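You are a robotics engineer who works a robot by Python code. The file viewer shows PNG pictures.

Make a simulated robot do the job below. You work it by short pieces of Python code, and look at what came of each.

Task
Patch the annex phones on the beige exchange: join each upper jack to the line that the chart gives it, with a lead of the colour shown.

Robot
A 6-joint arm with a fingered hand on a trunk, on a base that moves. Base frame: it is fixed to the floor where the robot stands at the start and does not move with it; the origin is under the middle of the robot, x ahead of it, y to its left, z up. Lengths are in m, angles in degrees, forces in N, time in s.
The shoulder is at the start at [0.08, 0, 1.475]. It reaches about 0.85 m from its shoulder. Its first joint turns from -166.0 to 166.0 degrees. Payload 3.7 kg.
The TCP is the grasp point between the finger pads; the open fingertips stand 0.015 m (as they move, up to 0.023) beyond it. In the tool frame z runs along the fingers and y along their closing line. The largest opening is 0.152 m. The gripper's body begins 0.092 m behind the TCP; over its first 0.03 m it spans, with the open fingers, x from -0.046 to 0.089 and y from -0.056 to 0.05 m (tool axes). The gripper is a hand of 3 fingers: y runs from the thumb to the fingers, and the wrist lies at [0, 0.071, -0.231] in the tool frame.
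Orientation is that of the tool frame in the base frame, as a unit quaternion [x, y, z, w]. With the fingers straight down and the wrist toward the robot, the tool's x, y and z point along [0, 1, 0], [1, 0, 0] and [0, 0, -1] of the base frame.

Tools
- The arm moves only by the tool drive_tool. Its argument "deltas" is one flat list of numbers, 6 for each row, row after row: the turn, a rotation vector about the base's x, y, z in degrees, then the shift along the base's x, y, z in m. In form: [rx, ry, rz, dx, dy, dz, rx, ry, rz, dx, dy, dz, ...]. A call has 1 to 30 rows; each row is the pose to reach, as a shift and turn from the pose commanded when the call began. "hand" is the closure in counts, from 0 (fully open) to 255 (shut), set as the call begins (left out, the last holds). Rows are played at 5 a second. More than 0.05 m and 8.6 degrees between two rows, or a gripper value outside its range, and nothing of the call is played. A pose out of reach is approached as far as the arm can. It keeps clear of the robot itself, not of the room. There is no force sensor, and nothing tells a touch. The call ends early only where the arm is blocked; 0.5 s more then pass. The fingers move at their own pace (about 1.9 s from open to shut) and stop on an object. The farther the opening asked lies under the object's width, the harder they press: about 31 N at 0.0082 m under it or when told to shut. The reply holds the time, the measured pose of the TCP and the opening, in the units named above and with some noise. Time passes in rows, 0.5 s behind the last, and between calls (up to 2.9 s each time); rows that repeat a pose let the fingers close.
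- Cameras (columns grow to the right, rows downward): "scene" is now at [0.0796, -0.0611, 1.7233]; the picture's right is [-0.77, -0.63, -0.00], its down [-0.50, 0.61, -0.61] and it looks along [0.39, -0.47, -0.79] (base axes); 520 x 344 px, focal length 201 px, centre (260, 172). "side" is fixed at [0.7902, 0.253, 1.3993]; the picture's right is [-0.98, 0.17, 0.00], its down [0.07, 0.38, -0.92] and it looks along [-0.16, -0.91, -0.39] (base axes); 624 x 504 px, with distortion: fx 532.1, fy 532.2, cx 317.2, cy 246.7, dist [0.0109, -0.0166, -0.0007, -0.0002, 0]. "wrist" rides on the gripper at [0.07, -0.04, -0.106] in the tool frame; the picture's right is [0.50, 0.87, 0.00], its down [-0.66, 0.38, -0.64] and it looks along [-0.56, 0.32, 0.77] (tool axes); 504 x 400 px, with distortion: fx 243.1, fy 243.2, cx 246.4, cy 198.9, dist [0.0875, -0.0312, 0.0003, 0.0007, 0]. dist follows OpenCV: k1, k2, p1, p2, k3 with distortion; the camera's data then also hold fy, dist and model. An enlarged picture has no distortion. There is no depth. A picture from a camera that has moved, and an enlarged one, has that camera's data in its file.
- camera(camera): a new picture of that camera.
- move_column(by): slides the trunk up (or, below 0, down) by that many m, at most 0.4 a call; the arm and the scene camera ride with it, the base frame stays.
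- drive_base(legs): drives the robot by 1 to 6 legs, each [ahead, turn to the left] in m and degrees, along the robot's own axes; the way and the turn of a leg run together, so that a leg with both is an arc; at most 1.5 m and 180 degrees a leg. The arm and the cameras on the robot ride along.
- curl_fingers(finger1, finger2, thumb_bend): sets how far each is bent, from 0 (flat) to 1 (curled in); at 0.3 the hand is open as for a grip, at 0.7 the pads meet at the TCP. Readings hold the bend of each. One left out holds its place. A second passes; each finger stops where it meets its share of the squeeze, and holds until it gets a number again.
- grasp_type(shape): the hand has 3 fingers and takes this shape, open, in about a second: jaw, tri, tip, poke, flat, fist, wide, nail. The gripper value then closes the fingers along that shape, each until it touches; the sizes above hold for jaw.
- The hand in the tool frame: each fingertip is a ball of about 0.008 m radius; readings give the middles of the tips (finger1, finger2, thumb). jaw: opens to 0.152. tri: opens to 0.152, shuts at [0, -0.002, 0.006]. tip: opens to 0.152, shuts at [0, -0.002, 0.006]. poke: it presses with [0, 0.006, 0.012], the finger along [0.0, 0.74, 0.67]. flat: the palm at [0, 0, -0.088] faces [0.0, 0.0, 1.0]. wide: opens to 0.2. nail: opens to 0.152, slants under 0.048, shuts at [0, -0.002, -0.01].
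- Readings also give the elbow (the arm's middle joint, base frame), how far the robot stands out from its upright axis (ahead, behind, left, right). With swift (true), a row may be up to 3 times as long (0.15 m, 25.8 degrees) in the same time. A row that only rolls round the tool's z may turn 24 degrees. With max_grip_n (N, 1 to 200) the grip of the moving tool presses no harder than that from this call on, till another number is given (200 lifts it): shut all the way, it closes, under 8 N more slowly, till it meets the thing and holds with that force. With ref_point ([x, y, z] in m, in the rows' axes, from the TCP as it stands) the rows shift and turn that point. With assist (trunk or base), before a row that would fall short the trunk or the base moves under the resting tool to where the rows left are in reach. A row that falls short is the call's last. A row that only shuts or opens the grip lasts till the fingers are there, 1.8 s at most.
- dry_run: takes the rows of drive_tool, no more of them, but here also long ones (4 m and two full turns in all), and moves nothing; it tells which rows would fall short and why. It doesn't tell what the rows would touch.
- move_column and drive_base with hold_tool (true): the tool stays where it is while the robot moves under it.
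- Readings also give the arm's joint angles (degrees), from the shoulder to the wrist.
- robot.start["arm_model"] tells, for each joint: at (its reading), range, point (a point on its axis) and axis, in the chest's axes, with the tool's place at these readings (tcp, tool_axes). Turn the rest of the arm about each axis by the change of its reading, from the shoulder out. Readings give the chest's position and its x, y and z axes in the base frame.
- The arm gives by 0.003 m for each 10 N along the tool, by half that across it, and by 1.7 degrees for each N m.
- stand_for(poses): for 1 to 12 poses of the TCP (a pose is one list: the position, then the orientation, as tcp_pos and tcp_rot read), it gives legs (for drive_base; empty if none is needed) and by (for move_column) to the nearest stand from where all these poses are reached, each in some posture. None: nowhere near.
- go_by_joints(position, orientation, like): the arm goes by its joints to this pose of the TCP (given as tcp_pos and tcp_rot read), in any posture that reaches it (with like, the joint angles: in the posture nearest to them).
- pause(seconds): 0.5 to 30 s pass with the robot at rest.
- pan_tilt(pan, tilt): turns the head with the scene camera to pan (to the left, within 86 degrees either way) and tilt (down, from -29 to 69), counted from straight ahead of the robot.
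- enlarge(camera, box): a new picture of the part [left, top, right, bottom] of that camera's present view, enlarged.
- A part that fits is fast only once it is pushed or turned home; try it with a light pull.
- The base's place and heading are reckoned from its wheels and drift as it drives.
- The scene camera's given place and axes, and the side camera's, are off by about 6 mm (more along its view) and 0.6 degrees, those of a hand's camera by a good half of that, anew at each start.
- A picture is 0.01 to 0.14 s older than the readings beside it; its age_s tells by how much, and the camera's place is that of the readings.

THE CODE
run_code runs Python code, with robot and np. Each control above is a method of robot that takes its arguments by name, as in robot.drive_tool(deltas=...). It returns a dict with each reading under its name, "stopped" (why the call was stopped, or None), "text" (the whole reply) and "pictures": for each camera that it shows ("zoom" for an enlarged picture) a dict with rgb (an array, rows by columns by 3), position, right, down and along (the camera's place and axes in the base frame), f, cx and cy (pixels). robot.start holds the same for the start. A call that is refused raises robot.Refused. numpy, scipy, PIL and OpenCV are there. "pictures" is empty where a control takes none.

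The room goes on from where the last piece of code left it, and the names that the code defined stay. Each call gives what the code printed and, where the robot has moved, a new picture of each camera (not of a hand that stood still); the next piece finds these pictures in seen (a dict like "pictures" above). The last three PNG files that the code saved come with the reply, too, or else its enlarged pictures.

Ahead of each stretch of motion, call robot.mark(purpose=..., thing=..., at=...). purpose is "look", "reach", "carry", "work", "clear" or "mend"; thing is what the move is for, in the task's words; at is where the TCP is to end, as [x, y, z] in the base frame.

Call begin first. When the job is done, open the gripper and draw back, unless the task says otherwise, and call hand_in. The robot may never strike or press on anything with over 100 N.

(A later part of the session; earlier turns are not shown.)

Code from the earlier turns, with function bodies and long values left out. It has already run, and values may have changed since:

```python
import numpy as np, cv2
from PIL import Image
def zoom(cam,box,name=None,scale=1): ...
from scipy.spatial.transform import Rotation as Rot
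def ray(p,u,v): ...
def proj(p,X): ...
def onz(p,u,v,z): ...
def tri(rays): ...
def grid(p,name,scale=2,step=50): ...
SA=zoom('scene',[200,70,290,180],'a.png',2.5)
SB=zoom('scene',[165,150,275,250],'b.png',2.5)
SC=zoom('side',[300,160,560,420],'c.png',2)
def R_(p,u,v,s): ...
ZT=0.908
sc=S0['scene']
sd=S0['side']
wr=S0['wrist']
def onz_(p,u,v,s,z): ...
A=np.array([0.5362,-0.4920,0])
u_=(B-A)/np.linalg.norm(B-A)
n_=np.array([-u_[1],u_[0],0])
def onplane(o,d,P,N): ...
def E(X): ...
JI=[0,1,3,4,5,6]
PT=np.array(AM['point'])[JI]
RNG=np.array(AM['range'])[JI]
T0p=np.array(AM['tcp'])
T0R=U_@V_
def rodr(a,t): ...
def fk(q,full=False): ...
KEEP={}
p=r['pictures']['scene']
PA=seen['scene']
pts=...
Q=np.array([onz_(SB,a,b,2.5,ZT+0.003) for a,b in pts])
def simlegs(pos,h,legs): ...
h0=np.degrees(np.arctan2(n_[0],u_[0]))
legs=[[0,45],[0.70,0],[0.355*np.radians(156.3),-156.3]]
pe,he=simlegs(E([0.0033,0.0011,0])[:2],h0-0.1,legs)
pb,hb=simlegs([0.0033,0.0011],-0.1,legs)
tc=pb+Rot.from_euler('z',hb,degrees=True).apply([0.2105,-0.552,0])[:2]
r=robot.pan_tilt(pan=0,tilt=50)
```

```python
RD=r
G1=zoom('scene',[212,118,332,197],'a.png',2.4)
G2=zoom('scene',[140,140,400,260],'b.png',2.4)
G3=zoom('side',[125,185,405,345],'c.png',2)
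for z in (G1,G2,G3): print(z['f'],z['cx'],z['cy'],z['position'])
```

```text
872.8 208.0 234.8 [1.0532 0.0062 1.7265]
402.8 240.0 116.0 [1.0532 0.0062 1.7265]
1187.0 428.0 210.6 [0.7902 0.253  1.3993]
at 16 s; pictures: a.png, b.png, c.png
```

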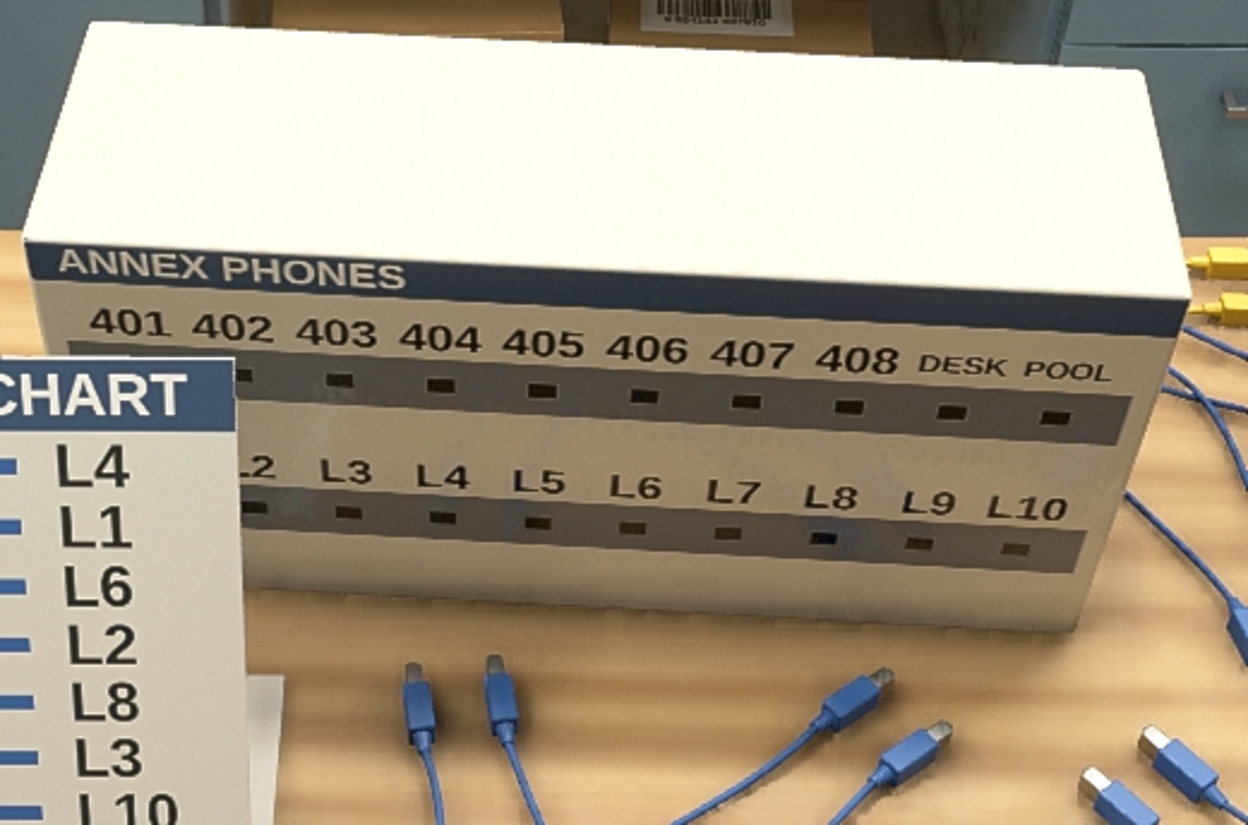

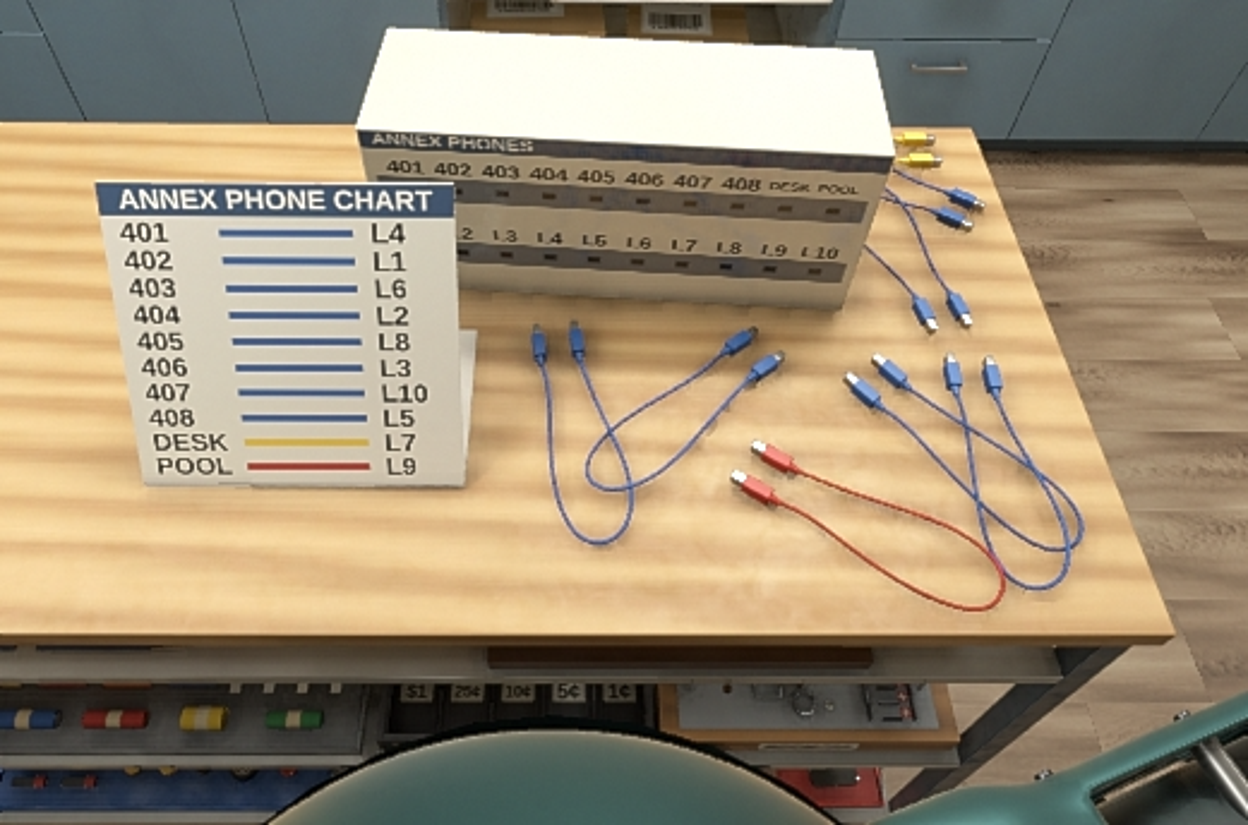

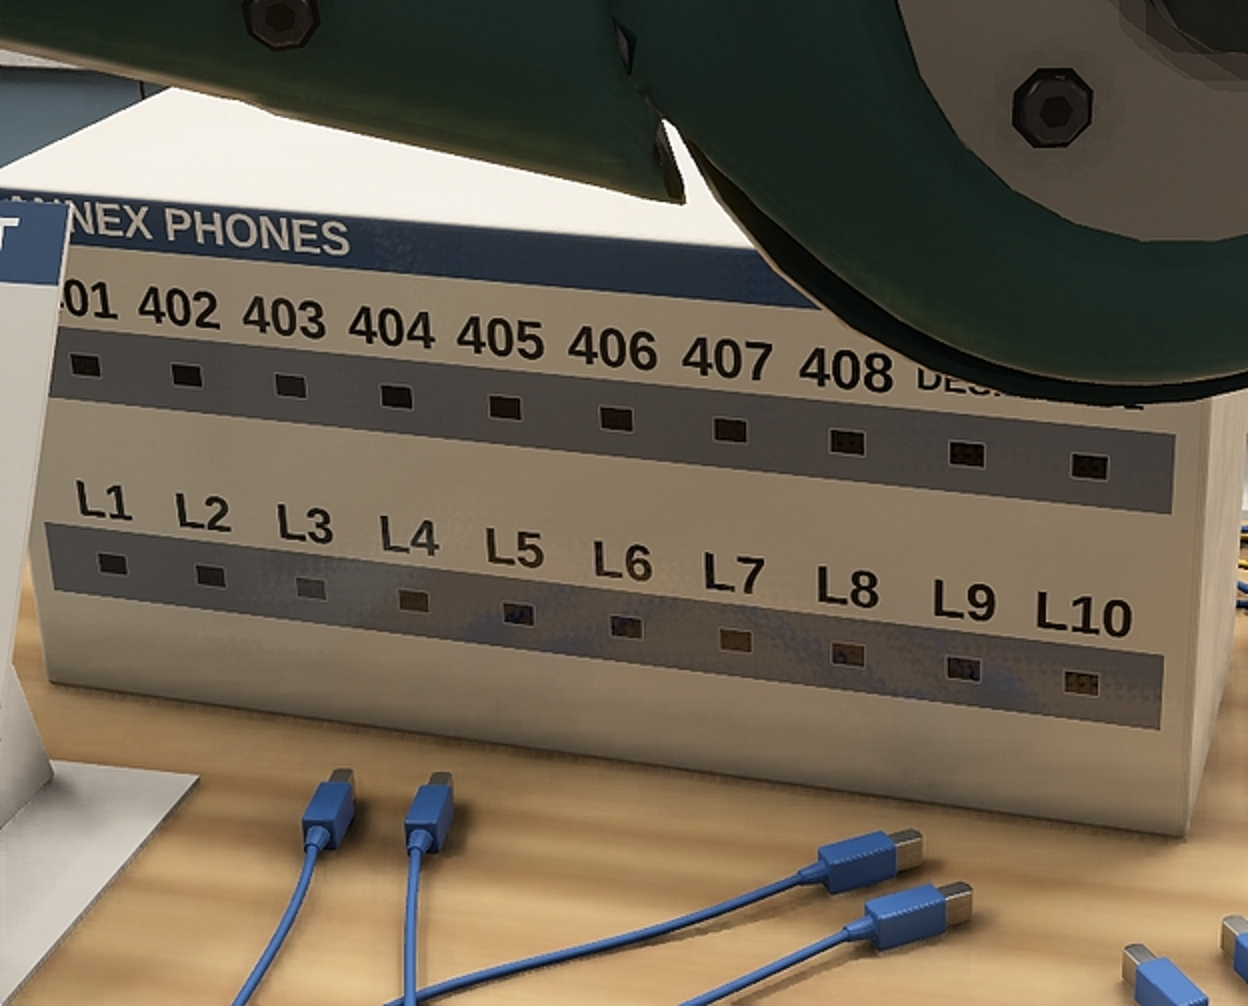

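```python
lib=r'''
import numpy as np, cv2
from PIL import Image
from scipy.spatial.transform import Rotation as Rot
from scipy.optimize import least_squares
def orth(R):
    U,_,V=np.linalg.svd(R); return U@V
def camR(p): return orth(np.stack([p['right'],p['down'],p['along']],1).astype(float))
class Cam:
    # continuous pixel coordinates, origin at the corner
    def __init__(s,p,R=None,t=None):
        s.p=p; s.rgb=p['rgb']; s.f=p['f']; s.fy=p.get('fy',p['f']); s.cx=p['cx']; s.cy=p['cy']
        s.dist=np.array(p['dist'],float) if p.get('dist') is not None else None
        s.R=camR(p) if R is None else R; s.t=np.array(p['position'],float) if t is None else t
    def moved(s,R,t): return Cam(s.p,R,t)
    def proj(s,X):
        c=(np.atleast_2d(X)-s.t)@s.R; x=c[:,0]/c[:,2]; y=c[:,1]/c[:,2]
        if s.dist is not None:
            k1,k2,p1,p2,k3=s.dist; r2=x*x+y*y; g=1+k1*r2+k2*r2**2
            x,y=x*g+2*p1*x*y+p2*(r2+2*x*x), y*g+p1*(r2+2*y*y)+2*p2*x*y
        return np.stack([s.f*x+s.cx,s.fy*y+s.cy],1)
    def depth(s,X): return (np.atleast_2d(X)-s.t)@s.R[:,2]
    def ray(s,u,v):
        x=(u-s.cx)/s.f; y=(v-s.cy)/s.fy
        if s.dist is not None:
            x,y=cv2.undistortPoints(np.array([[[x,y]]],float),np.eye(3),s.dist)[0,0]
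        d=s.R@np.array([x,y,1.]); return s.t,d/np.linalg.norm(d)
    def on(s,u,v,val,ax=2):
        o,d=s.ray(u,v); return o+d*(val-o[ax])/d[ax]
    def sample(s,X,img=None):
        sh=X.shape[:-1]; uv=(s.proj(X.reshape(-1,3))-0.5).astype(np.float32).reshape(*sh,2)
        img=s.rgb if img is None else img
        out=cv2.remap(img,uv[...,0],uv[...,1],cv2.INTER_CUBIC,borderMode=cv2.BORDER_REPLICATE)
        H,W=img.shape[:2]
        ok=(uv[...,0]>0)&(uv[...,0]<W-1)&(uv[...,1]>0)&(uv[...,1]<H-1)&(s.depth(X.reshape(-1,3)).reshape(sh)>0.01)
        return out,ok
def rv(v): return Rot.from_rotvec(v).as_matrix()
def Rz(d): return Rot.from_euler('z',d,degrees=True).as_matrix()
'''
open('lib0.py','w').write(lib); exec(lib)
# E frame first guess (base -> E)
RE0=np.stack([u_,n_,[0,0,1]],1); tE0=np.array([A[0],A[1],ZT])
def toE0(p): return Cam(p,RE0.T@camR(p),RE0.T@(np.array(p['position'])-tE0))
up3=[(86,366),(187,376),(290,386),(396,397),(504,408),(615,419),(729,430),(846,442),(966,454),(1089,466)]
lo3=[(112,564),(210,576),(311,588),(413,601),(518,614),(625,627),(735,640),(847,655),(963,669),(1081,684)]
up1=[None,None,(340,381),(440,386),(542,391),(644,397),(746,402),(848,407),(952,412),(1055,418)]
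lo1=[None,(254,508),(348,513),(443,518),(538,523),(632,528),(728,534),(823,539),(919,544),(1015,549)]
obs=[]
def ob(view,p,s,name,uv): obs.append((view,p,name,np.array(uv,float)/s))
for i in range(10):
    ob('side',G3,2,'U%d'%i,up3[i]); ob('side',G3,2,'L%d'%i,lo3[i])
    if up1[i]: ob('s1',G1,2.4,'U%d'%i,up1[i])
    if lo1[i]: ob('s1',G1,2.4,'L%d'%i,lo1[i])
for n,uv in dict(ftl=(24,241),ftr=(1190,300),btr=(1143,71),btl=(90,22),fbr=(1074,632),A1=(420,706),A2=(502,700),B1=(851,704),B2=(910,757),cfoot=(283,676),ctop=(235,358)).items(): ob('s1',G1,2.4,n,uv)
for n,uv in dict(R1=(757,490),R2=(776,458),C1=(865,393),C2=(892,375),D1=(953,378),D2=(993,380),E1=(924,308),E2=(958,304),F1=(962,198),F2=(952,218),t1=(1175,636),t2=(972,129),cfr=(466,487),cfl=(143,485),ctl=(96,183)).items(): ob('s1',G2,2.4,n,uv)
for n,uv in dict(ftr=(620,553),fbr=(638,803),btr=(867,470),btl=(553,73),ftl=(350,121),A1=(374,531),A2=(399,560),cfoot=(374,474),ctop=(247,187),cfr=(146,552),cfl=(42,340)).items(): ob('s0',SA,2.5,n,uv)
for n,uv in dict(R1=(428,196),R2=(494,201),C1=(680,269),C2=(743,294),D1=(784,376),D2=(810,433),E1=(909,300),E2=(953,345),B1=(692,90),B2=(660,135),t1=(400,828)).items(): ob('s0',SB,2.5,n,uv)
for n,uv in dict(ftr=(497,219),fbr=(474,695),btr=(541,111),R2=(175,927),R1=(93,977),C1=(462,836),C2=(547,810),D1=(703,828),D2=(808,847),E1=(672,711),E2=(764,712),F1=(845,545),F2=(801,571),t2=(912,451)).items(): ob('side',SC,2,n,uv)
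for n,uv in dict(A1=(329,815),A2=(429,818),B1=(857,861),B2=(905,916),cfoot=(199,775),ctop=(71,203),fbl=(49,683),fbr=(1186,837)).items(): ob('side',G3,2,n,uv)
for n,uv in dict(F1=(687,315),F2=(748,312),t2=(490,366)).items(): ob('w0',wr,2.4,n,uv)
views={'side':toE0(sd),'s0':toE0(sc),'s1':toE0(G1)}
obs=[o for o in obs if o[0] in views]
free=['A1','A2','B1','B2','R1','R2','C1','C2','D1','D2','E1','E2','F1','F2','t1','t2','cfoot','cfr','cfl']
zf={k:0.0078 for k in free}; zf.update(t1=0,t2=0,cfoot=0.002,cfr=0,cfl=0)
init={}
for v,p,n,uv in obs:
    if n in free and n not in init: init[n]=Cam(p,views[v].R,views[v].t).on(*uv,zf[n])[:2]
def unpack(x):
    g=x[:7]; P={}
    u0,pit,zu,zl,L,D,H=g
    for i in range(10): P['U%d'%i]=[u0+pit*(9-i),0,zu]; P['L%d'%i]=[u0+pit*(9-i),0,zl]
    P.update(ftr=[0,0,H],fbr=[0,0,0],btr=[0,-D,H],btl=[L,-D,H],ftl=[L,0,H],fbl=[L,0,0],ctop=x[7:10],ctl=[x[10],x[11],x[9]])
    k=12
    for n in free: P[n]=[x[k],x[k+1],zf[n]];k+=2
    V={}
    for v in views: V[v]=(rv(x[k:k+3])@views[v].R,views[v].t+x[k+3:k+6]);k+=6
    return P,V,x[-18:].reshape(3,6)
def res(x):
    P,V,D=unpack(x); out=[]
    for v,p,n,uv in obs:
        c=Cam(p,*V[v]); w=1/0.0003 if n[0] in 'UL' else 1/0.0008
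        out+=list((c.proj(np.array(P[n],float))[0]-uv)*c.depth(np.array(P[n],float))[0]/c.f*w)
    out.append((np.linalg.norm(V['side'][1]-V['s0'][1])-np.linalg.norm(views['side'].t-views['s0'].t))/0.008)
    out.append(((V['side'][1]-V['s0'][1])[2]-(views['side'].t-views['s0'].t)[2])/0.008)
    out.append(((V['s1'][1]-V['s0'][1])[2]-(views['s1'].t-views['s0'].t)[2])/0.004)
    return np.array(out)
x0=np.r_[0.038,0.0455,0.143,0.054,0.49,0.152,0.22,0.384,0.093,0.25,0.68,0.11,np.concatenate([init[n] for n in free]),np.zeros(18)]
sol=least_squares(res,x0,loss='soft_l1',x_scale=0.01)
P,V,D=unpack(sol.x); print(sol.x[:12]); print(np.sqrt(np.mean(sol.fun**2)),sol.fun[-3:])
for n in free: print(n,np.array(P[n]))
for v,d in zip(views,D): print(v,V[v][1],np.degrees(d[:3]),d[3:])
bad=[(o[0],o[2],np.round(sol.fun[2*i:2*i+2],1)) for i,o in enumerate(obs) if np.abs(sol.fun[2*i:2*i+2]).max()>1.5]; print(bad)
```

```text
[0.0418 0.0458 0.1522 0.0625 0.4938 0.1567 0.2257 0.3869 0.0928 0.2552 0.683  0.1136]
0.9144730731022229 [-0.6322  0.6997  0.2074]
A1 [0.3212 0.0763 0.0078]
A2 [0.2824 0.0692 0.0078]
B1 [0.115  0.0573 0.0078]
B2 [0.0889 0.087  0.0078]
R1 [0.1047 0.226  0.0078]
R2 [0.0842 0.1918 0.0078]
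C1 [-0.0101  0.1105  0.0078]
C2 [-0.0412  0.0852  0.0078]
D1 [-0.1021  0.084   0.0078]
D2 [-0.1419  0.0849  0.0078]
E1 [-0.0863  0.0005  0.0078]
E2 [-0.1245 -0.0089  0.0078]
F1 [-0.1615 -0.1761  0.0078]
F2 [-0.1417 -0.1418  0.0078]
t1 [-0.2469  0.3349  0.    ]
t2 [-0.2019 -0.3119  0.    ]
cfoot [0.39   0.0556 0.002 ]
cfr [0.3775 0.2363 0.    ]
cfl [0.6786 0.2562 0.    ]
side [-0.083   0.7861  0.5005] [-0.0409 -0.3102  0.1183] [-0.0004  0.0033  0.0092]
s0 [-0.6003  0.2106  0.8189] [-0.6566  0.0785 -0.2779] [-0.0049  0.0115  0.0036]
s1 [0.2546 0.6644 0.8229] [-0.0145  0.5765  1.7929] [-0.0052 -0.005   0.0044]
[('s1', 'ftr', array([1.6, 0.5])), ('s1', 'A1', array([0.6, 3.5])), ('s1', 'A2', array([0.3, 2.7])), ('s1', 'D1', array([ 0.3, -1.7])), ('s1', 'E1', array([-0.2,  4.6])), ('s1', 'E2', array([0. , 3.5])), ('s1', 't1', array([ 2.1, -0.6])), ('s0', 'ftr', array([-3.1, -0.5])), ('s0', 'fbr', array([-0.1,  2.6])), ('s0', 'ftl', array([-2.6,  0.1])), ('s0', 'cfr', array([-0.4,  2. ])), ('side', 'fbr', array([-1.4,  2. ]))]
at 16 s; pictures: none, as the robot has not moved
```

```python
lib=r'''
GEO=dict(u0=0.0418,pit=0.0458,zu=0.1522,zl=0.0625,L=0.4938,D=0.1567,H=0.2257)
UPN=['401','402','403','404','405','406','407','408','DESK','POOL']
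def jack(name):
    if name[0]=='L': i=int(name[1:])-1; z=GEO['zl']
    else: i=UPN.index(name); z=GEO['zu']
    return np.array([GEO['u0']+GEO['pit']*(9-i),0,z])
def ik(p,R,q,it=60):
    q=np.array(q,float)
    for _ in range(it):
        pp,RR,P,Ax=fk(q,True)
        e=np.r_[p-pp,0.25*Rot.from_matrix(R@RR.T).as_rotvec()]
        if np.linalg.norm(e)<2e-5: return q,True
        J=np.r_[np.cross(Ax,pp-P).T,0.25*Ax.T]
        dq=np.degrees(np.linalg.solve(J.T@J+1e-5*np.eye(6),J.T@e))
        m=np.abs(dq).max()
        q=q+dq*(min(1,20/m))
    return q,False
W_T=T0R.T@(PT[4]-T0p)
def ik_all(p,R):
    w=p+R@W_T; d=w-np.array([0.08,0,0]); h=np.hypot(d[0],d[1]); j1=-np.degrees(np.arctan2(d[1],d[0]))
    l1=np.hypot(0.035,0.3413); l2=np.hypot(0.0351,0.2617); D=np.hypot(h,d[2])
    if D>l1+l2-1e-4: return []
    a1=np.degrees(np.arctan2(0.035,0.3413)); a2=-np.degrees(np.arctan2(0.0351,0.2617))
    el=np.degrees(np.arccos(np.clip((D*D-l1*l1-l2*l2)/(2*l1*l2),-1,1)))
    j3=el+a1-a2; j2=np.degrees(np.arctan2(h,-d[2])-np.arctan2(l2*np.sin(np.radians(el)),l1+l2*np.cos(np.radians(el))))-a1
    _,R0,_,Ax=fk([j1,j2,j3,0,0,0],True)
    F=np.stack([np.cross(Ax[4],Ax[3]),Ax[4],Ax[3]],1); F=orth(F)
    M=F.T@R@R0.T@F
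    e=Rot.from_matrix(M).as_euler('ZYZ',degrees=True)
    wrap=lambda a:(a+180)%360-180
    return [np.array([j1,j2,j3,e[0],e[1],e[2]]),np.array([j1,j2,j3,wrap(e[0]+180),-e[1],wrap(e[2]+180)])]
def inlim(q,m=0): return bool(np.all(q>=RNG[:,0]+m) and np.all(q<=RNG[:,1]-m))
AZ=np.radians([30,150,270])
def fpt(i,r,z): return np.array([r*np.cos(AZ[i]),r*np.sin(AZ[i]),z])
def gframe(Pl,Pr,third,th):
    t=(Pl-Pr)/np.linalg.norm(Pl-Pr); z=np.array([0,0,1.]); z=z-(z@t)*t; z/=np.linalg.norm(z)
    g=np.cross(z,t); g*=np.sign(g@fpt(third,1,0)); s,c=np.sin(np.radians(th)),np.cos(np.radians(th))
    a=s*z+c*g; w=-c*z+s*g
    return np.stack([a,t,w],1),(Pl+Pr)/2
def seg(a,b,r,n): return [(*(np.array(a)+(np.array(b)-np.array(a))*k/(n-1)),r) for k in range(n)]
def hand_spheres(F=None):
    F=F or [[(0.038,-0.088),(0.041,-0.042),(0.026,-0.012),(0.008,0.006)],[(0.038,-0.088),(0.041,-0.042),(0.020,-0.012),(0.0,-0.015)],[(0.038,-0.088),(0.047,-0.042),(0.040,-0.009),(0.027,0.012)]]
    S=[]
    for i in range(3):
        P=[fpt(i,*x) for x in F[i]]
        S+=seg(P[0],P[1],0.012,5)+seg(P[1],P[2],0.0105,4)+seg(P[2],P[3],0.009,3)[:-1]+[(*P[3],0.008)]
        S+=[(*fpt(i,0.034,-0.105),0.016),(*fpt(i,0.026,-0.125),0.02)]
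    S+=[(0,0,-0.118,0.03),(0,0.012,-0.155,0.038),(0,0.04,-0.19,0.04),(0.07,-0.04,-0.11,0.018),(0.05,-0.03,-0.113,0.01)]
    return np.array(S)
HS=hand_spheres()
def dbox(X,c,h,R=np.eye(3)):
    d=np.abs((X-c)@R)-h; return np.linalg.norm(np.maximum(d,0),axis=1)+np.minimum(d.max(1),0)
CH=dict(du=0.0,dn=0.0,yaw=3.9)
def chart_boxes():
    Rc=Rz(CH['yaw']); o=np.array([0.3775+CH['du'],0.2363+CH['dn'],0]); Rb=Rc@rv([np.radians(29.4),0,0])
    return [(o+Rb@[0.15,-0.002,0.146],np.array([0.15,0.002,0.147]),Rb),(o+Rc@[0.15,-0.09,0.001],np.array([0.15,0.09,0.001]),Rc),
            (o+Rc@[0.063,-0.11,0.04],np.array([0.002,0.055,0.04]),Rc),(o+Rc@[0.063,-0.11,0.12],np.array([0.002,0.025,0.05]),Rc)]
PLUGGED=[]
def clearance(S,skip=()):
    X=S[:,:3];r=S[:,3]; out={}
    out['table']=(dbox(X,np.array([0.48,0.06,-0.02]),np.array([0.71,0.326,0.02]),Rz(3.9))-r).min()
    out['exch']=(dbox(X,np.array([GEO['L']/2,-GEO['D']/2,GEO['H']/2]),np.array([GEO['L'],GEO['D'],GEO['H']])/2)-r).min()
    out['chart']=min((dbox(X,*b)-r).min() for b in chart_boxes())
    if PLUGGED: out['plugs']=min((dbox(X,jack(j)+[0,0.018,0],np.array([0.008,0.018,0.0065]))-r).min() for j in PLUGGED if j not in skip) if any(j not in skip for j in PLUGGED) else 1
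    return out
def spheres_E(p,R,q=None,chest=None):
    S=np.c_[HS[:,:3]@R.T+p,HS[:,3]]
    if q is not None:
        Rc,tc=chest; _,_,P,_=fk(q,True); P=P@Rc.T+tc
        S=np.r_[S,np.array(seg(P[1],P[2],0.062,6)+seg(P[2],P[3],0.055,3)+seg(P[3],P[4],0.048,5)+seg(P[4],P[5],0.045,2))]
    return S
def tool_for(Rp,pp,G):
    # Rp,pp: plug-aligned frame at the pinch point, in E; G: the same frame in the tool
    R=Rp@G[0].T; return pp-R@G[1],R
RINS=np.array([[0,-1,0],[0,0,1],[-1,0,0.]]).T
'''
open('lib1.py','w').write(lib); exec(lib)
ZT=0.903
G4=gframe(fpt(0,0.008,0.006),fpt(2,0.024,0.012),1,45); print(G4, np.linalg.det(G4[0]))
yawE=dict(A1=-82,A2=-82,B1=-136,B2=-136,C1=-45.5,C2=-45.5,D1=-94,D2=-94,R1=-28,R2=-28)
PL={k:np.array(P[k],float) for k in P}
def fmt(d): return {k:int(round(v*1000)) for k,v in d.items()}
for hz in (0.41,0.46):
  chest=(Rz(-86.5),np.array([0.256,0.676,hz])); print('height',hz)
  CH['du']=0.17
  T=[(k,*tool_for(Rz(yawE[k]),PL[k]+Rz(yawE[k])@[-0.005,0,0.002],G4)) for k in yawE]+[(j,*tool_for(RINS,jack(j)+[0,0.018,0],G4)) for j in ['L1','401','L4','L6','406','L8']]
  for k,p,R in T:
    S=[q for q in ik_all(chest[0].T@(p-chest[1]),chest[0].T@R) if inlim(q)]
    print(k,[np.round(q).astype(int).tolist() for q in S], fmt(clearance(spheres_E(p,R,S[0] if S else None,chest))), np.round(np.abs(fk(S[0])[0]-chest[0].T@(p-chest[1])).max(),4) if S else '')
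CH['du']=0
```

```text
(array([[-0.6518,  0.2352, -0.721 ],
       [ 0.3096,  0.9504,  0.0301],
       [ 0.6923, -0.2037, -0.6923]]), array([ 0.0035, -0.01  ,  0.009 ])) 0.9999999999999998
height 0.41
A1 [[-21, 19, 97, -57, -98, -56]] {'table': 1, 'exch': 68, 'chart': 107} 0.0002
A2 [[-15, 18, 98, -55, -95, -59]] {'table': 1, 'exch': 61, 'chart': 138} 0.0002
B1 [] {'table': 1, 'exch': 27, 'chart': 255} 
B2 [] {'table': 1, 'exch': 57, 'chart': 276} 
C1 [[47, 21, 93, 21, -61, -143]] {'table': 1, 'exch': 98, 'chart': 414} 0.0003
C2 [[48, 28, 82, 22, -57, -145]] {'table': 1, 'exch': 88, 'chart': 429} 0.0003
D1 [[35, 27, 84, -36, -66, -80]] {'table': 1, 'exch': 101, 'chart': 386} 0.0002
D2 [[39, 30, 78, -33, -61, -82]] {'table': 1, 'exch': 130, 'chart': 405} 0.0002
R1 [[53, 3, 119, 37, -78, -158]] {'table': 1, 'exch': 204, 'chart': 404} 0.0003
R2 [[51, 9, 111, 36, -75, -157]] {'table': 1, 'exch': 170, 'chart': 406} 0.0003
L1 [[1, 27, 86, 32, -88, -29]] {'table': 25, 'exch': 2, 'chart': 112} 0.0003
401 [[1, 33, 96, 33, -101, -20]] {'table': 80, 'exch': 2, 'chart': 113} 0.0003
L4 [[18, 29, 81, 38, -96, -43]] {'table': 25, 'exch': 2, 'chart': 242} 0.0003
L6 [[29, 35, 71, 40, -98, -54]] {'table': 25, 'exch': 2, 'chart': 332} 0.0003
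406 [[29, 40, 82, 43, -110, -43]] {'table': 108, 'exch': 2, 'chart': 331} 0.0003
L8 [[38, 45, 51, 40, -97, -67]] {'table': 25, 'exch': 2, 'chart': 422} 0.0003
height 0.46
A1 [[-21, 17, 88, -56, -93, -47]] {'table': 1, 'exch': 68, 'chart': 107} 0.0002
A2 [[-15, 16, 90, -55, -89, -51]] {'table': 1, 'exch': 61, 'chart': 138} 0.0002
B1 [[-1, 49, 32, -51, -106, -6]] {'table': 1, 'exch': 19, 'chart': 206} 0.0002
B2 [[1, 38, 53, -54, -111, -17]] {'table': 1, 'exch': 49, 'chart': 229} 0.0002
C1 [[47, 20, 85, -157, 52, 33], [47, 20, 85, 23, -52, -147]] {'table': 1, 'exch': 98, 'chart': 425} 0.0003
C2 [[48, 27, 73, -155, 48, 30], [48, 27, 73, 25, -48, -150]] {'table': 1, 'exch': 88, 'chart': 441} 0.0003
D1 [[35, 25, 75, -39, -58, -73]] {'table': 1, 'exch': 101, 'chart': 400} 0.0002
D2 [[39, 29, 68, 143, 53, 105], [39, 29, 68, -37, -53, -75]] {'table': 1, 'exch': 130, 'chart': 419} 0.0003
R1 [[53, 1, 110, 39, -69, -165]] {'table': 1, 'exch': 204, 'chart': 413} 0.0003
R2 [[51, 7, 103, 38, -67, -164]] {'table': 1, 'exch': 170, 'chart': 415} 0.0003
L1 [[1, 25, 77, 33, -79, -34]] {'table': 25, 'exch': 2, 'chart': 112} 0.0003
401 [[1, 29, 91, 32, -94, -25]] {'table': 115, 'exch': 2, 'chart': 113} 0.0003
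L4 [[18, 28, 72, 38, -88, -49]] {'table': 25, 'exch': 2, 'chart': 242} 0.0003
L6 [[29, 34, 61, 40, -90, -61]] {'table': 25, 'exch': 2, 'chart': 332} 0.0003
406 [[29, 37, 77, 41, -104, -49]] {'table': 115, 'exch': 2, 'chart': 331} 0.0003
L8 [[38, 48, 35, 40, -86, -76]] {'table': 25, 'exch': 2, 'chart': 422} 0.0003
at 16 s; pictures: none, as the robot has not moved
```

```python
lib=r'''
ST={}   # state: Rbe,tbe (base -> E), r (last readings)
def upd(r):
    if 'tcp_pos' in r: ST['r']=r
    if r.get('stopped'): print('STOPPED',r['stopped'])
    return r
def b2e(p,R=None):
    pe=ST['Rbe']@np.array(p,float)+ST['tbe']
    return pe if R is None else (pe,ST['Rbe']@R)
def e2b(p,R=None):
    pb=ST['Rbe'].T@(np.array(p,float)-ST['tbe'])
    return pb if R is None else (pb,ST['Rbe'].T@R)
def tcp_b(): r=ST['r']; return np.array(r['tcp_pos'],float),Rot.from_quat(r['tcp_rot']).as_matrix()
def tcp_e(): return b2e(*tcp_b())
def chest_e():
    r=ST['r']; t,R=b2e(r['chest position'],orth(np.array(r['chest axes'],float).T)); return R,t
def qnow(): return np.array(ST['r']['joint angles'],float)[JI]
def e2c(p,R): Rc,tc=chest_e(); return Rc.T@(p-tc),Rc.T@R
def c2e(p,R): Rc,tc=chest_e(); return Rc@p+tc,Rc@R
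def solve(p,R,near=None,m=1):
    near=qnow() if near is None else near
    S=[q for q in ik_all(*e2c(p,R)) if inlim(q,m)]
    return min(S,key=lambda q:np.abs(q-near).sum()) if S else None
def ang(Ra,Rb): return np.degrees(np.linalg.norm(Rot.from_matrix(Ra@Rb.T).as_rotvec()))
def lin(a,b,n=30):
    v=Rot.from_matrix(b[1]@a[1].T).as_rotvec()
    return [(a[0]+(b[0]-a[0])*s,rv(v*s)@a[1]) for s in np.linspace(0,1,n+1)[1:]]
def jpath(qs,n=40):
    from scipy.interpolate import PchipInterpolator
    qs=np.array(qs,float); d=np.r_[0,np.cumsum(np.linalg.norm(np.diff(qs,axis=0),axis=1)+1e-6)]
    f=PchipInterpolator(d,qs) if len(qs)>2 else (lambda s:qs[0]+(qs[1]-qs[0])*s/d[-1])
    return [c2e(*fk(f(s))) for s in np.linspace(0,d[-1],n*(len(qs)-1)+1)[1:]]
def spl(poses,n=30):
    # smooth curve from the present pose through the given poses
    from scipy.interpolate import PchipInterpolator
    P=[tcp_e()]+list(poses)
    d=np.r_[0,np.cumsum([max(np.linalg.norm(P[i+1][0]-P[i][0]),ang(P[i+1][1],P[i][1])/250,1e-4) for i in range(len(P)-1)])]
    Rm=P[len(P)//2][1]
    Y=np.array([np.r_[p,Rot.from_matrix(R@Rm.T).as_rotvec()] for p,R in P]); f=PchipInterpolator(d,Y)
    return [(y[:3],rv(y[3:])@Rm) for y in f(np.linspace(0,d[-1],n*(len(P)-1)+1)[1:])]
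def check(path,verbose=True,skip=()):
    q=qnow(); ch=chest_e(); best={}; mx=0; Q=[]; ok=True
    for p,R in path:
        S=ik_all(*e2c(p,R))
        if not S: print('out of reach',p); ok=False; break
        q2=min(S,key=lambda s:np.abs(s-q).sum()); mx=max(mx,np.abs(q2-q).max()); q=q2; Q.append(q)
        for k,v in clearance(spheres_E(p,R,q,ch),skip).items(): best[k]=min(best.get(k,9),v)
    Q=np.array(Q)
    if len(Q):
        if not(inlim(Q.min(0),-0.3) and inlim(Q.max(0),-0.3)): ok=False
        if verbose: print('ok' if ok else 'LIMIT','qmin',Q.min(0).round(),'qmax',Q.max(0).round(),'end',Q[-1].round(),'jump',round(mx,1),fmt(best))
    return ok and mx<25,best
def resample(path,step=0.04,dang=7.5,ease=True,start=None):
    P=[start or tcp_e()]+list(path)
    d=np.r_[0,np.cumsum([max(np.linalg.norm(P[i+1][0]-P[i][0])/step,ang(P[i+1][1],P[i][1])/dang,1e-6) for i in range(len(P)-1)])]
    N=max(1,int(np.ceil(d[-1]+(1.2 if ease and d[-1]>1.5 else 0))))
    w=np.ones(N)
    if ease and N>=3: w[0]=0.5; w[-1]=0.35
    out=[]
    for s in np.cumsum(w)/w.sum()*d[-1]:
        i=min(np.searchsorted(d,s-1e-9),len(P)-1); i=max(i,1); f=(s-d[i-1])/(d[i]-d[i-1])
        a,b=P[i-1],P[i]; out.append((a[0]+(b[0]-a[0])*f,rv(Rot.from_matrix(b[1]@a[1].T).as_rotvec()*f)@a[1]))
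    return out
LOG=[]
def play(rows,start=None,**kw):
    cur=start or tcp_e(); r=None
    while rows:
        k=0
        while k<min(30,len(rows)) and ang(rows[k][1],cur[1])<170: k+=1
        ch,rows=rows[:k],rows[k:]; d=[]
        for p,R in ch:
            d+=list(np.degrees(ST['Rbe'].T@Rot.from_matrix(R@cur[1].T).as_rotvec()))+list(ST['Rbe'].T@(p-cur[0]))
        r=upd(robot.drive_tool(deltas=[float(round(x,5)) for x in d],**kw)); cur=ch[-1]
        p,R=tcp_e(); err=p-cur[0]
        if r['stopped'] or np.linalg.norm(err)>0.004 or ang(R,cur[1])>2:
            print('off target',err,round(ang(R,cur[1]),2),r['text'].splitlines()[-3:]); break
    return r
def go(path,step=0.04,dang=7.5,force=False,**kw):
    ok,best=check(path)
    if not ok and not force: raise RuntimeError('path not ok')
    return play(resample(path,step,dang),**kw)
def mark(purpose,thing,pe): robot.mark(purpose=purpose,thing=thing,at=[float(round(x,4)) for x in e2b(pe)])
def show():
    r=ST['r']; p,R=tcp_e(); print('t',r['time_s'],'tcpE',p,'q',qnow(),'w',r['gripper_width'],'bend',r['bend'],'tips',r['fingertips'],'chestz',r['chest position'][2])
'''
open('lib2.py','w').write(lib); exec(lib)
upd(RD)
Rs,ts=V['s1']; Rb_=camR(G1); M=Rs@Rb_.T; yaw=np.degrees(np.arctan2(M[1,0]-M[0,1],M[0,0]+M[1,1]))
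ST['Rbe']=Rz(yaw); t=ts-ST['Rbe']@G1['position']; t[2]=-ZT; ST['tbe']=t
print(yaw,t,Rot.from_matrix(M@Rz(-yaw)).as_rotvec(degrees=True)); print(chest_e())
p,R=tcp_e(); pe=p+chest_e()[0]@[0.1,0,0]-[0,0,0.1]
mark('reach','the front of the beige exchange',pe)
r=upd(robot.drive_base(legs=[[0.10,0]])); print(r['text'].splitlines()[-8:])
r=upd(robot.move_column(by=-0.10)); show(); print(chest_e())
```

```text
26.643138050579893 [-0.684   0.1865 -0.903 ] [-0.0235  0.5761  0.    ]
(array([[ 0.0627,  0.998 , -0.0001],
       [-0.998 ,  0.0627,  0.    ],
       [ 0.    ,  0.0001,  1.    ]]), array([0.2474, 0.7751, 0.5732]))
['joint angles: [69.7, 65.8, 0.0, 39.8, -41.6, -114.9, -84.7]', 'elbow: [0.7011, -0.0462, 1.3693]', 'trunk travel left (down, up): [-0.835, 0.005]', 'robot x, y, heading: [1.0568, 0.0159, -113.2]', 'stands out: [0.344, 0.268, 0.304, 0.636]', 'chest position: [1.0545, 0.0106, 1.4762]', 'chest axes: [[-0.3901, -0.9208, -0.0041], [0.9208, -0.3901, 0.0003], [-0.0019, -0.0036, 1.0]]', 'head pan, tilt: [0.0, 50.0]']
t 19.1 tcpE [-0.2825  0.4268  0.1699] q [  69.7   65.9   39.8  -41.7 -114.9  -84.8] w 0.1516 bend [0.3, 0.3, 0.3] tips [[0.0724, 0.0417, 0.0057], [-0.0729, 0.042, 0.006], [0.0005, -0.0837, 0.0065]] chestz 1.3742
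(array([[ 0.064 ,  0.9979, -0.0001],
       [-0.9979,  0.064 , -0.0001],
       [-0.0001,  0.0001,  1.    ]]), array([0.2533, 0.6758, 0.4712]))
at 19 s; pictures: scene, wrist, side
```

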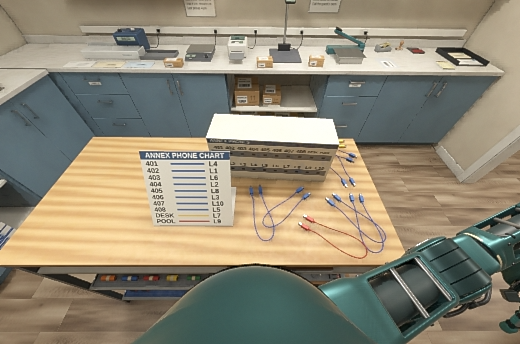

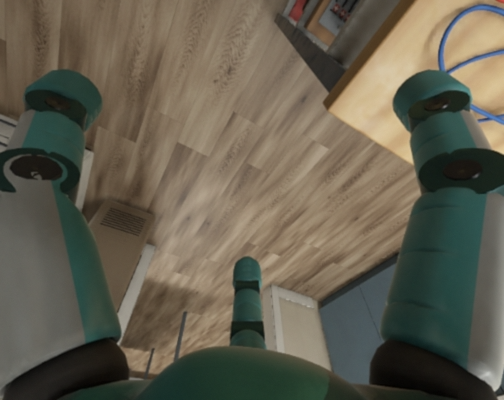

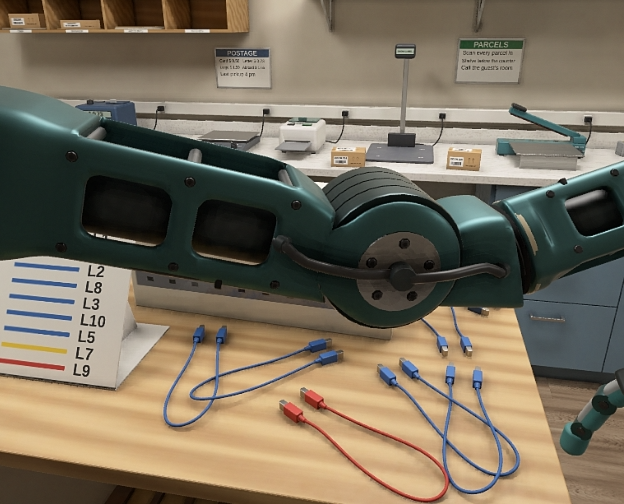

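```python
S2=zoom('scene',[200,110,345,206]); KEEP['s2']=S2
Rc=Rz(3.9); Rb=Rc@rv([np.radians(29.4),0,0]); bu,bn,bs=Rb.T   # along board, normal, up-slope
o=np.array([0.3775,0.2363,0]); gp=o+Rb@[0.020,-0.002,0.165]; print(gp)
for tilt in (0,15,30):
  for sg in (1,-1):
    z=np.cos(np.radians(tilt))*bu-np.sin(np.radians(tilt))*bs; y=sg*bn; R=np.stack([np.cross(y,z),y,z],1)
    out=[]
    for du in (-0.07,0,0.17):
        S=[np.round(q).astype(int).tolist() for q in ik_all(*e2c(gp+bu*du,R)) if inlim(q)]; out.append(S)
    print(tilt,sg,out)
```

```text
[0.4031 0.1551 0.1428]
0 1 [[[25, 23, 76, 70, -83, -145]], [[16, 19, 83, 67, -76, -139]], [[-8, 16, 87, 56, -55, -125]]]
0 -1 [[], [], []]
15 1 [[[23, 28, 78, 60, -91, -146]], [[14, 24, 85, 57, -85, -139]], [[-9, 23, 88, 45, -69, -124]]]
15 -1 [[], [], []]
30 1 [[[19, 33, 80, 49, -98, -148]], [[11, 30, 86, 46, -94, -141]], [[-11, 30, 86, 36, -81, -127]]]
30 -1 [[], [], []]
at 19 s; pictures: 043_zoom.png
```

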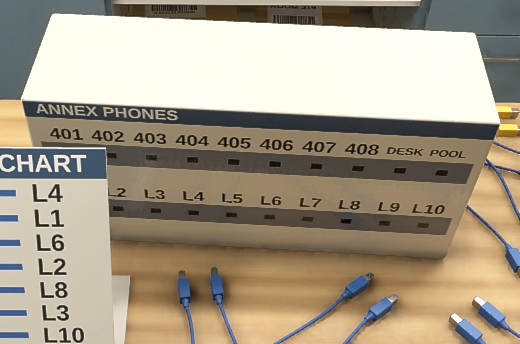

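```python
tilt=15; z=np.cos(np.radians(tilt))*bu-np.sin(np.radians(tilt))*bs; RCH=np.stack([np.cross(bn,z),bn,z],1)
HS_pinch=HS.copy()
HS_open=hand_spheres([[(0.038,-0.088),(0.06,-0.046),(0.075,-0.016),(0.084,0.006)]]*3)
HS=HS_open
pre=gp+0.0025*bn-0.075*z
qa=qnow(); qb=solve(pre,RCH); print(qa,qb)
path=jpath([qa,qb]); check(path); print(np.array([p for p,R in path[::5]]))
mark('reach','the chart, to slide it clear of the left jacks',pre)
r=go(path,hand=120); show()
p=r['pictures']['wrist']; pb,Rb2=tcp_b(); print(Rb2.T@(p['position']-pb), Rb2.T@camR(p))
print(fk(qnow())[0]-e2c(*tcp_e())[0], tcp_e()[0]-pre)
```

```text
[  69.7   65.9   39.8  -41.7 -114.9  -84.8] [  22.8299   30.4141   78.8076   59.6084  -91.854  -143.5824]
ok qmin [  23.   30.   41.  -39. -114. -144.] qmax [ 69.  65.  79.  60. -92. -86.] end [  23.   30.   79.   60.  -92. -144.] jump 2.5 {'table': 33, 'exch': 46, 'chart': 43}
[[-0.2744  0.4084  0.1632]
 [-0.221   0.3163  0.1335]
 [-0.1515  0.2377  0.115 ]
 [-0.0705  0.1763  0.1064]
 [ 0.0172  0.1342  0.1064]
 [ 0.1066  0.1119  0.1135]
 [ 0.1934  0.1083  0.1264]
 [ 0.2739  0.1217  0.1441]]
ok qmin [  23.   30.   41.  -39. -114. -144.] qmax [ 69.  65.  79.  60. -92. -86.] end [  23.   30.   79.   60.  -92. -144.] jump 2.5 {'table': 33, 'exch': 46, 'chart': 43}
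t 24.1 tcpE [0.3327 0.1436 0.1602] q [  22.8   30.1   79.2   59.6  -91.9 -143.7] w 0.0797 bend [0.49, 0.49, 0.49] tips [[0.0422, 0.0235, 0.0066], [-0.0419, 0.0234, 0.006], [0.0003, -0.0485, 0.0052]] chestz 1.3742
Traceback (most recent call last):
  File "code19", line 11, in <module>
    p=r['pictures']['wrist']; pb,Rb2=tcp_b(); print(Rb2.T@(p['position']-pb), Rb2.T@camR(p))
      ~~~~~~~~~~~~~^^^^^^^^^
KeyError: 'wrist'
at 24 s; pictures: scene, wrist, side
```

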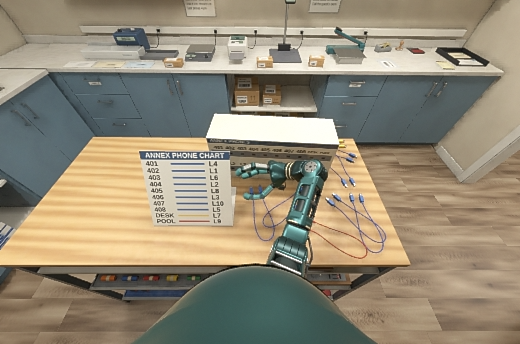

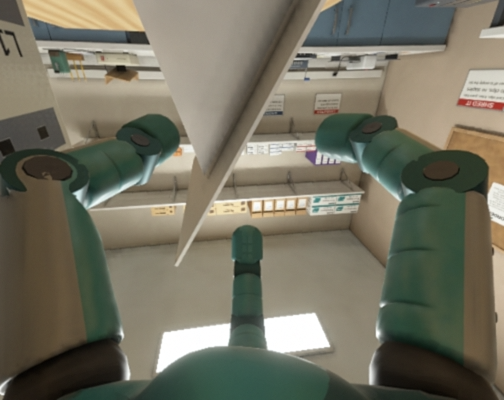

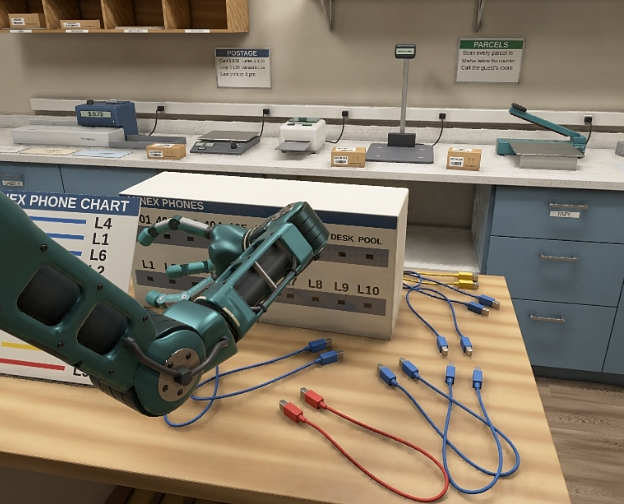

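```python
p=seen['wrist']; pb,Rb2=tcp_b(); print(Rb2.T@(p['position']-pb), Rb2.T@camR(p))
print(fk(qnow())[0]-e2c(*tcp_e())[0], tcp_e()[0]-pre)
SIDE=V['side']
# head camera mounting error, from the fit at the last stand
Rs,ts=V['s1']; HEADC=(camR(G1).T@ST['Rbe'].T@Rs, np.zeros(3))
WRC=(np.eye(3),np.zeros(3))
def cam_e(p,name):
    if name=='side': return Cam(p,*SIDE)
    C=HEADC if name=='scene' else WRC
    R=camR(p); t,R=b2e(np.array(p['position'])+R@C[1],R@C[0]); return Cam(p,R,t)
def full(name):
    return cam_e(robot.camera(camera=name)['pictures'][name],name)
def zat(name,X,half,base=None):
    # enlarged picture about the point X (E frame); half = half height of the view in m
    c=base or full(name); u,v=c.proj(np.array(X,float))[0]; H,W=c.rgb.shape[:2]
    h=max(half*c.f/c.depth(np.array(X,float))[0],H/16); w=h*W/H
    u=np.clip(u,w,W-w); v=np.clip(v,h,H-h)
    return cam_e(zoom(name,[round(u-w),round(v-h),round(u+w),round(v+h)]),name)
def draw(c,pts=(),lines=(),name=None,s=2,circ=()):
    im=cv2.resize(c.rgb,None,fx=s,fy=s,interpolation=cv2.INTER_CUBIC).copy()
    I=lambda uv:tuple(int(round(x*16)) for x in (uv*s-0.5))
    for X in pts:
        uv=c.proj(np.array(X,float))[0]
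        if np.abs(uv).max()<5000: cv2.circle(im,I(uv),40,(255,0,255),-1,cv2.LINE_AA,4)
    for X,rad in circ:
        uv=c.proj(np.array(X,float))[0]; d=c.depth(np.array(X,float))[0]
        if np.abs(uv).max()<5000 and d>0.01: cv2.circle(im,I(uv),int(rad*c.f/d*s*16),(255,255,0),1,cv2.LINE_AA,4)
    for a,b in lines:
        Q=np.linspace(a,b,8)
        if c.depth(Q).min()<0.01: continue
        uv=c.proj(Q)
        if np.abs(uv).max()>20000: continue
        for i in range(7): cv2.line(im,I(uv[i]),I(uv[i+1]),(0,255,0),1,cv2.LINE_AA,4)
    if name: Image.fromarray(im).save(name)
    return im
def tips_e(): p,R=tcp_e(); return np.array(ST['r']['fingertips'])@R.T+p
pe,Re=tcp_e(); ctr=pe-0.04*Re[:,2]
edge=[(o,o+Rb@[0,0,0.293])]
K1=zat('side',ctr,0.10); draw(K1,circ=[(x,0.008) for x in tips_e()],lines=edge,name='a.png')
K2=zat('scene',ctr,0.09); draw(K2,circ=[(x,0.008) for x in tips_e()],lines=edge,name='b.png',s=2.4)
K3=full('wrist'); draw(K3,circ=[(x,0.008) for x in tips_e()],lines=edge,pts=[jack(j) for j in ['L1','L2','401','402']],name='c.png',s=2.4)
KEEP['chartpre']=(dict(ST['r']),K1,K2,K3)
```

```text
[ 0.0698 -0.0411 -0.1063] [[ 0.4995 -0.662  -0.5588]
 [ 0.8663  0.3813  0.3228]
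 [-0.0006 -0.6453  0.7639]]
[-0.0011 -0.0004 -0.    ] [ 0.0014  0.0008 -0.0007]
at 24 s; pictures: a.png, b.png, c.png
```

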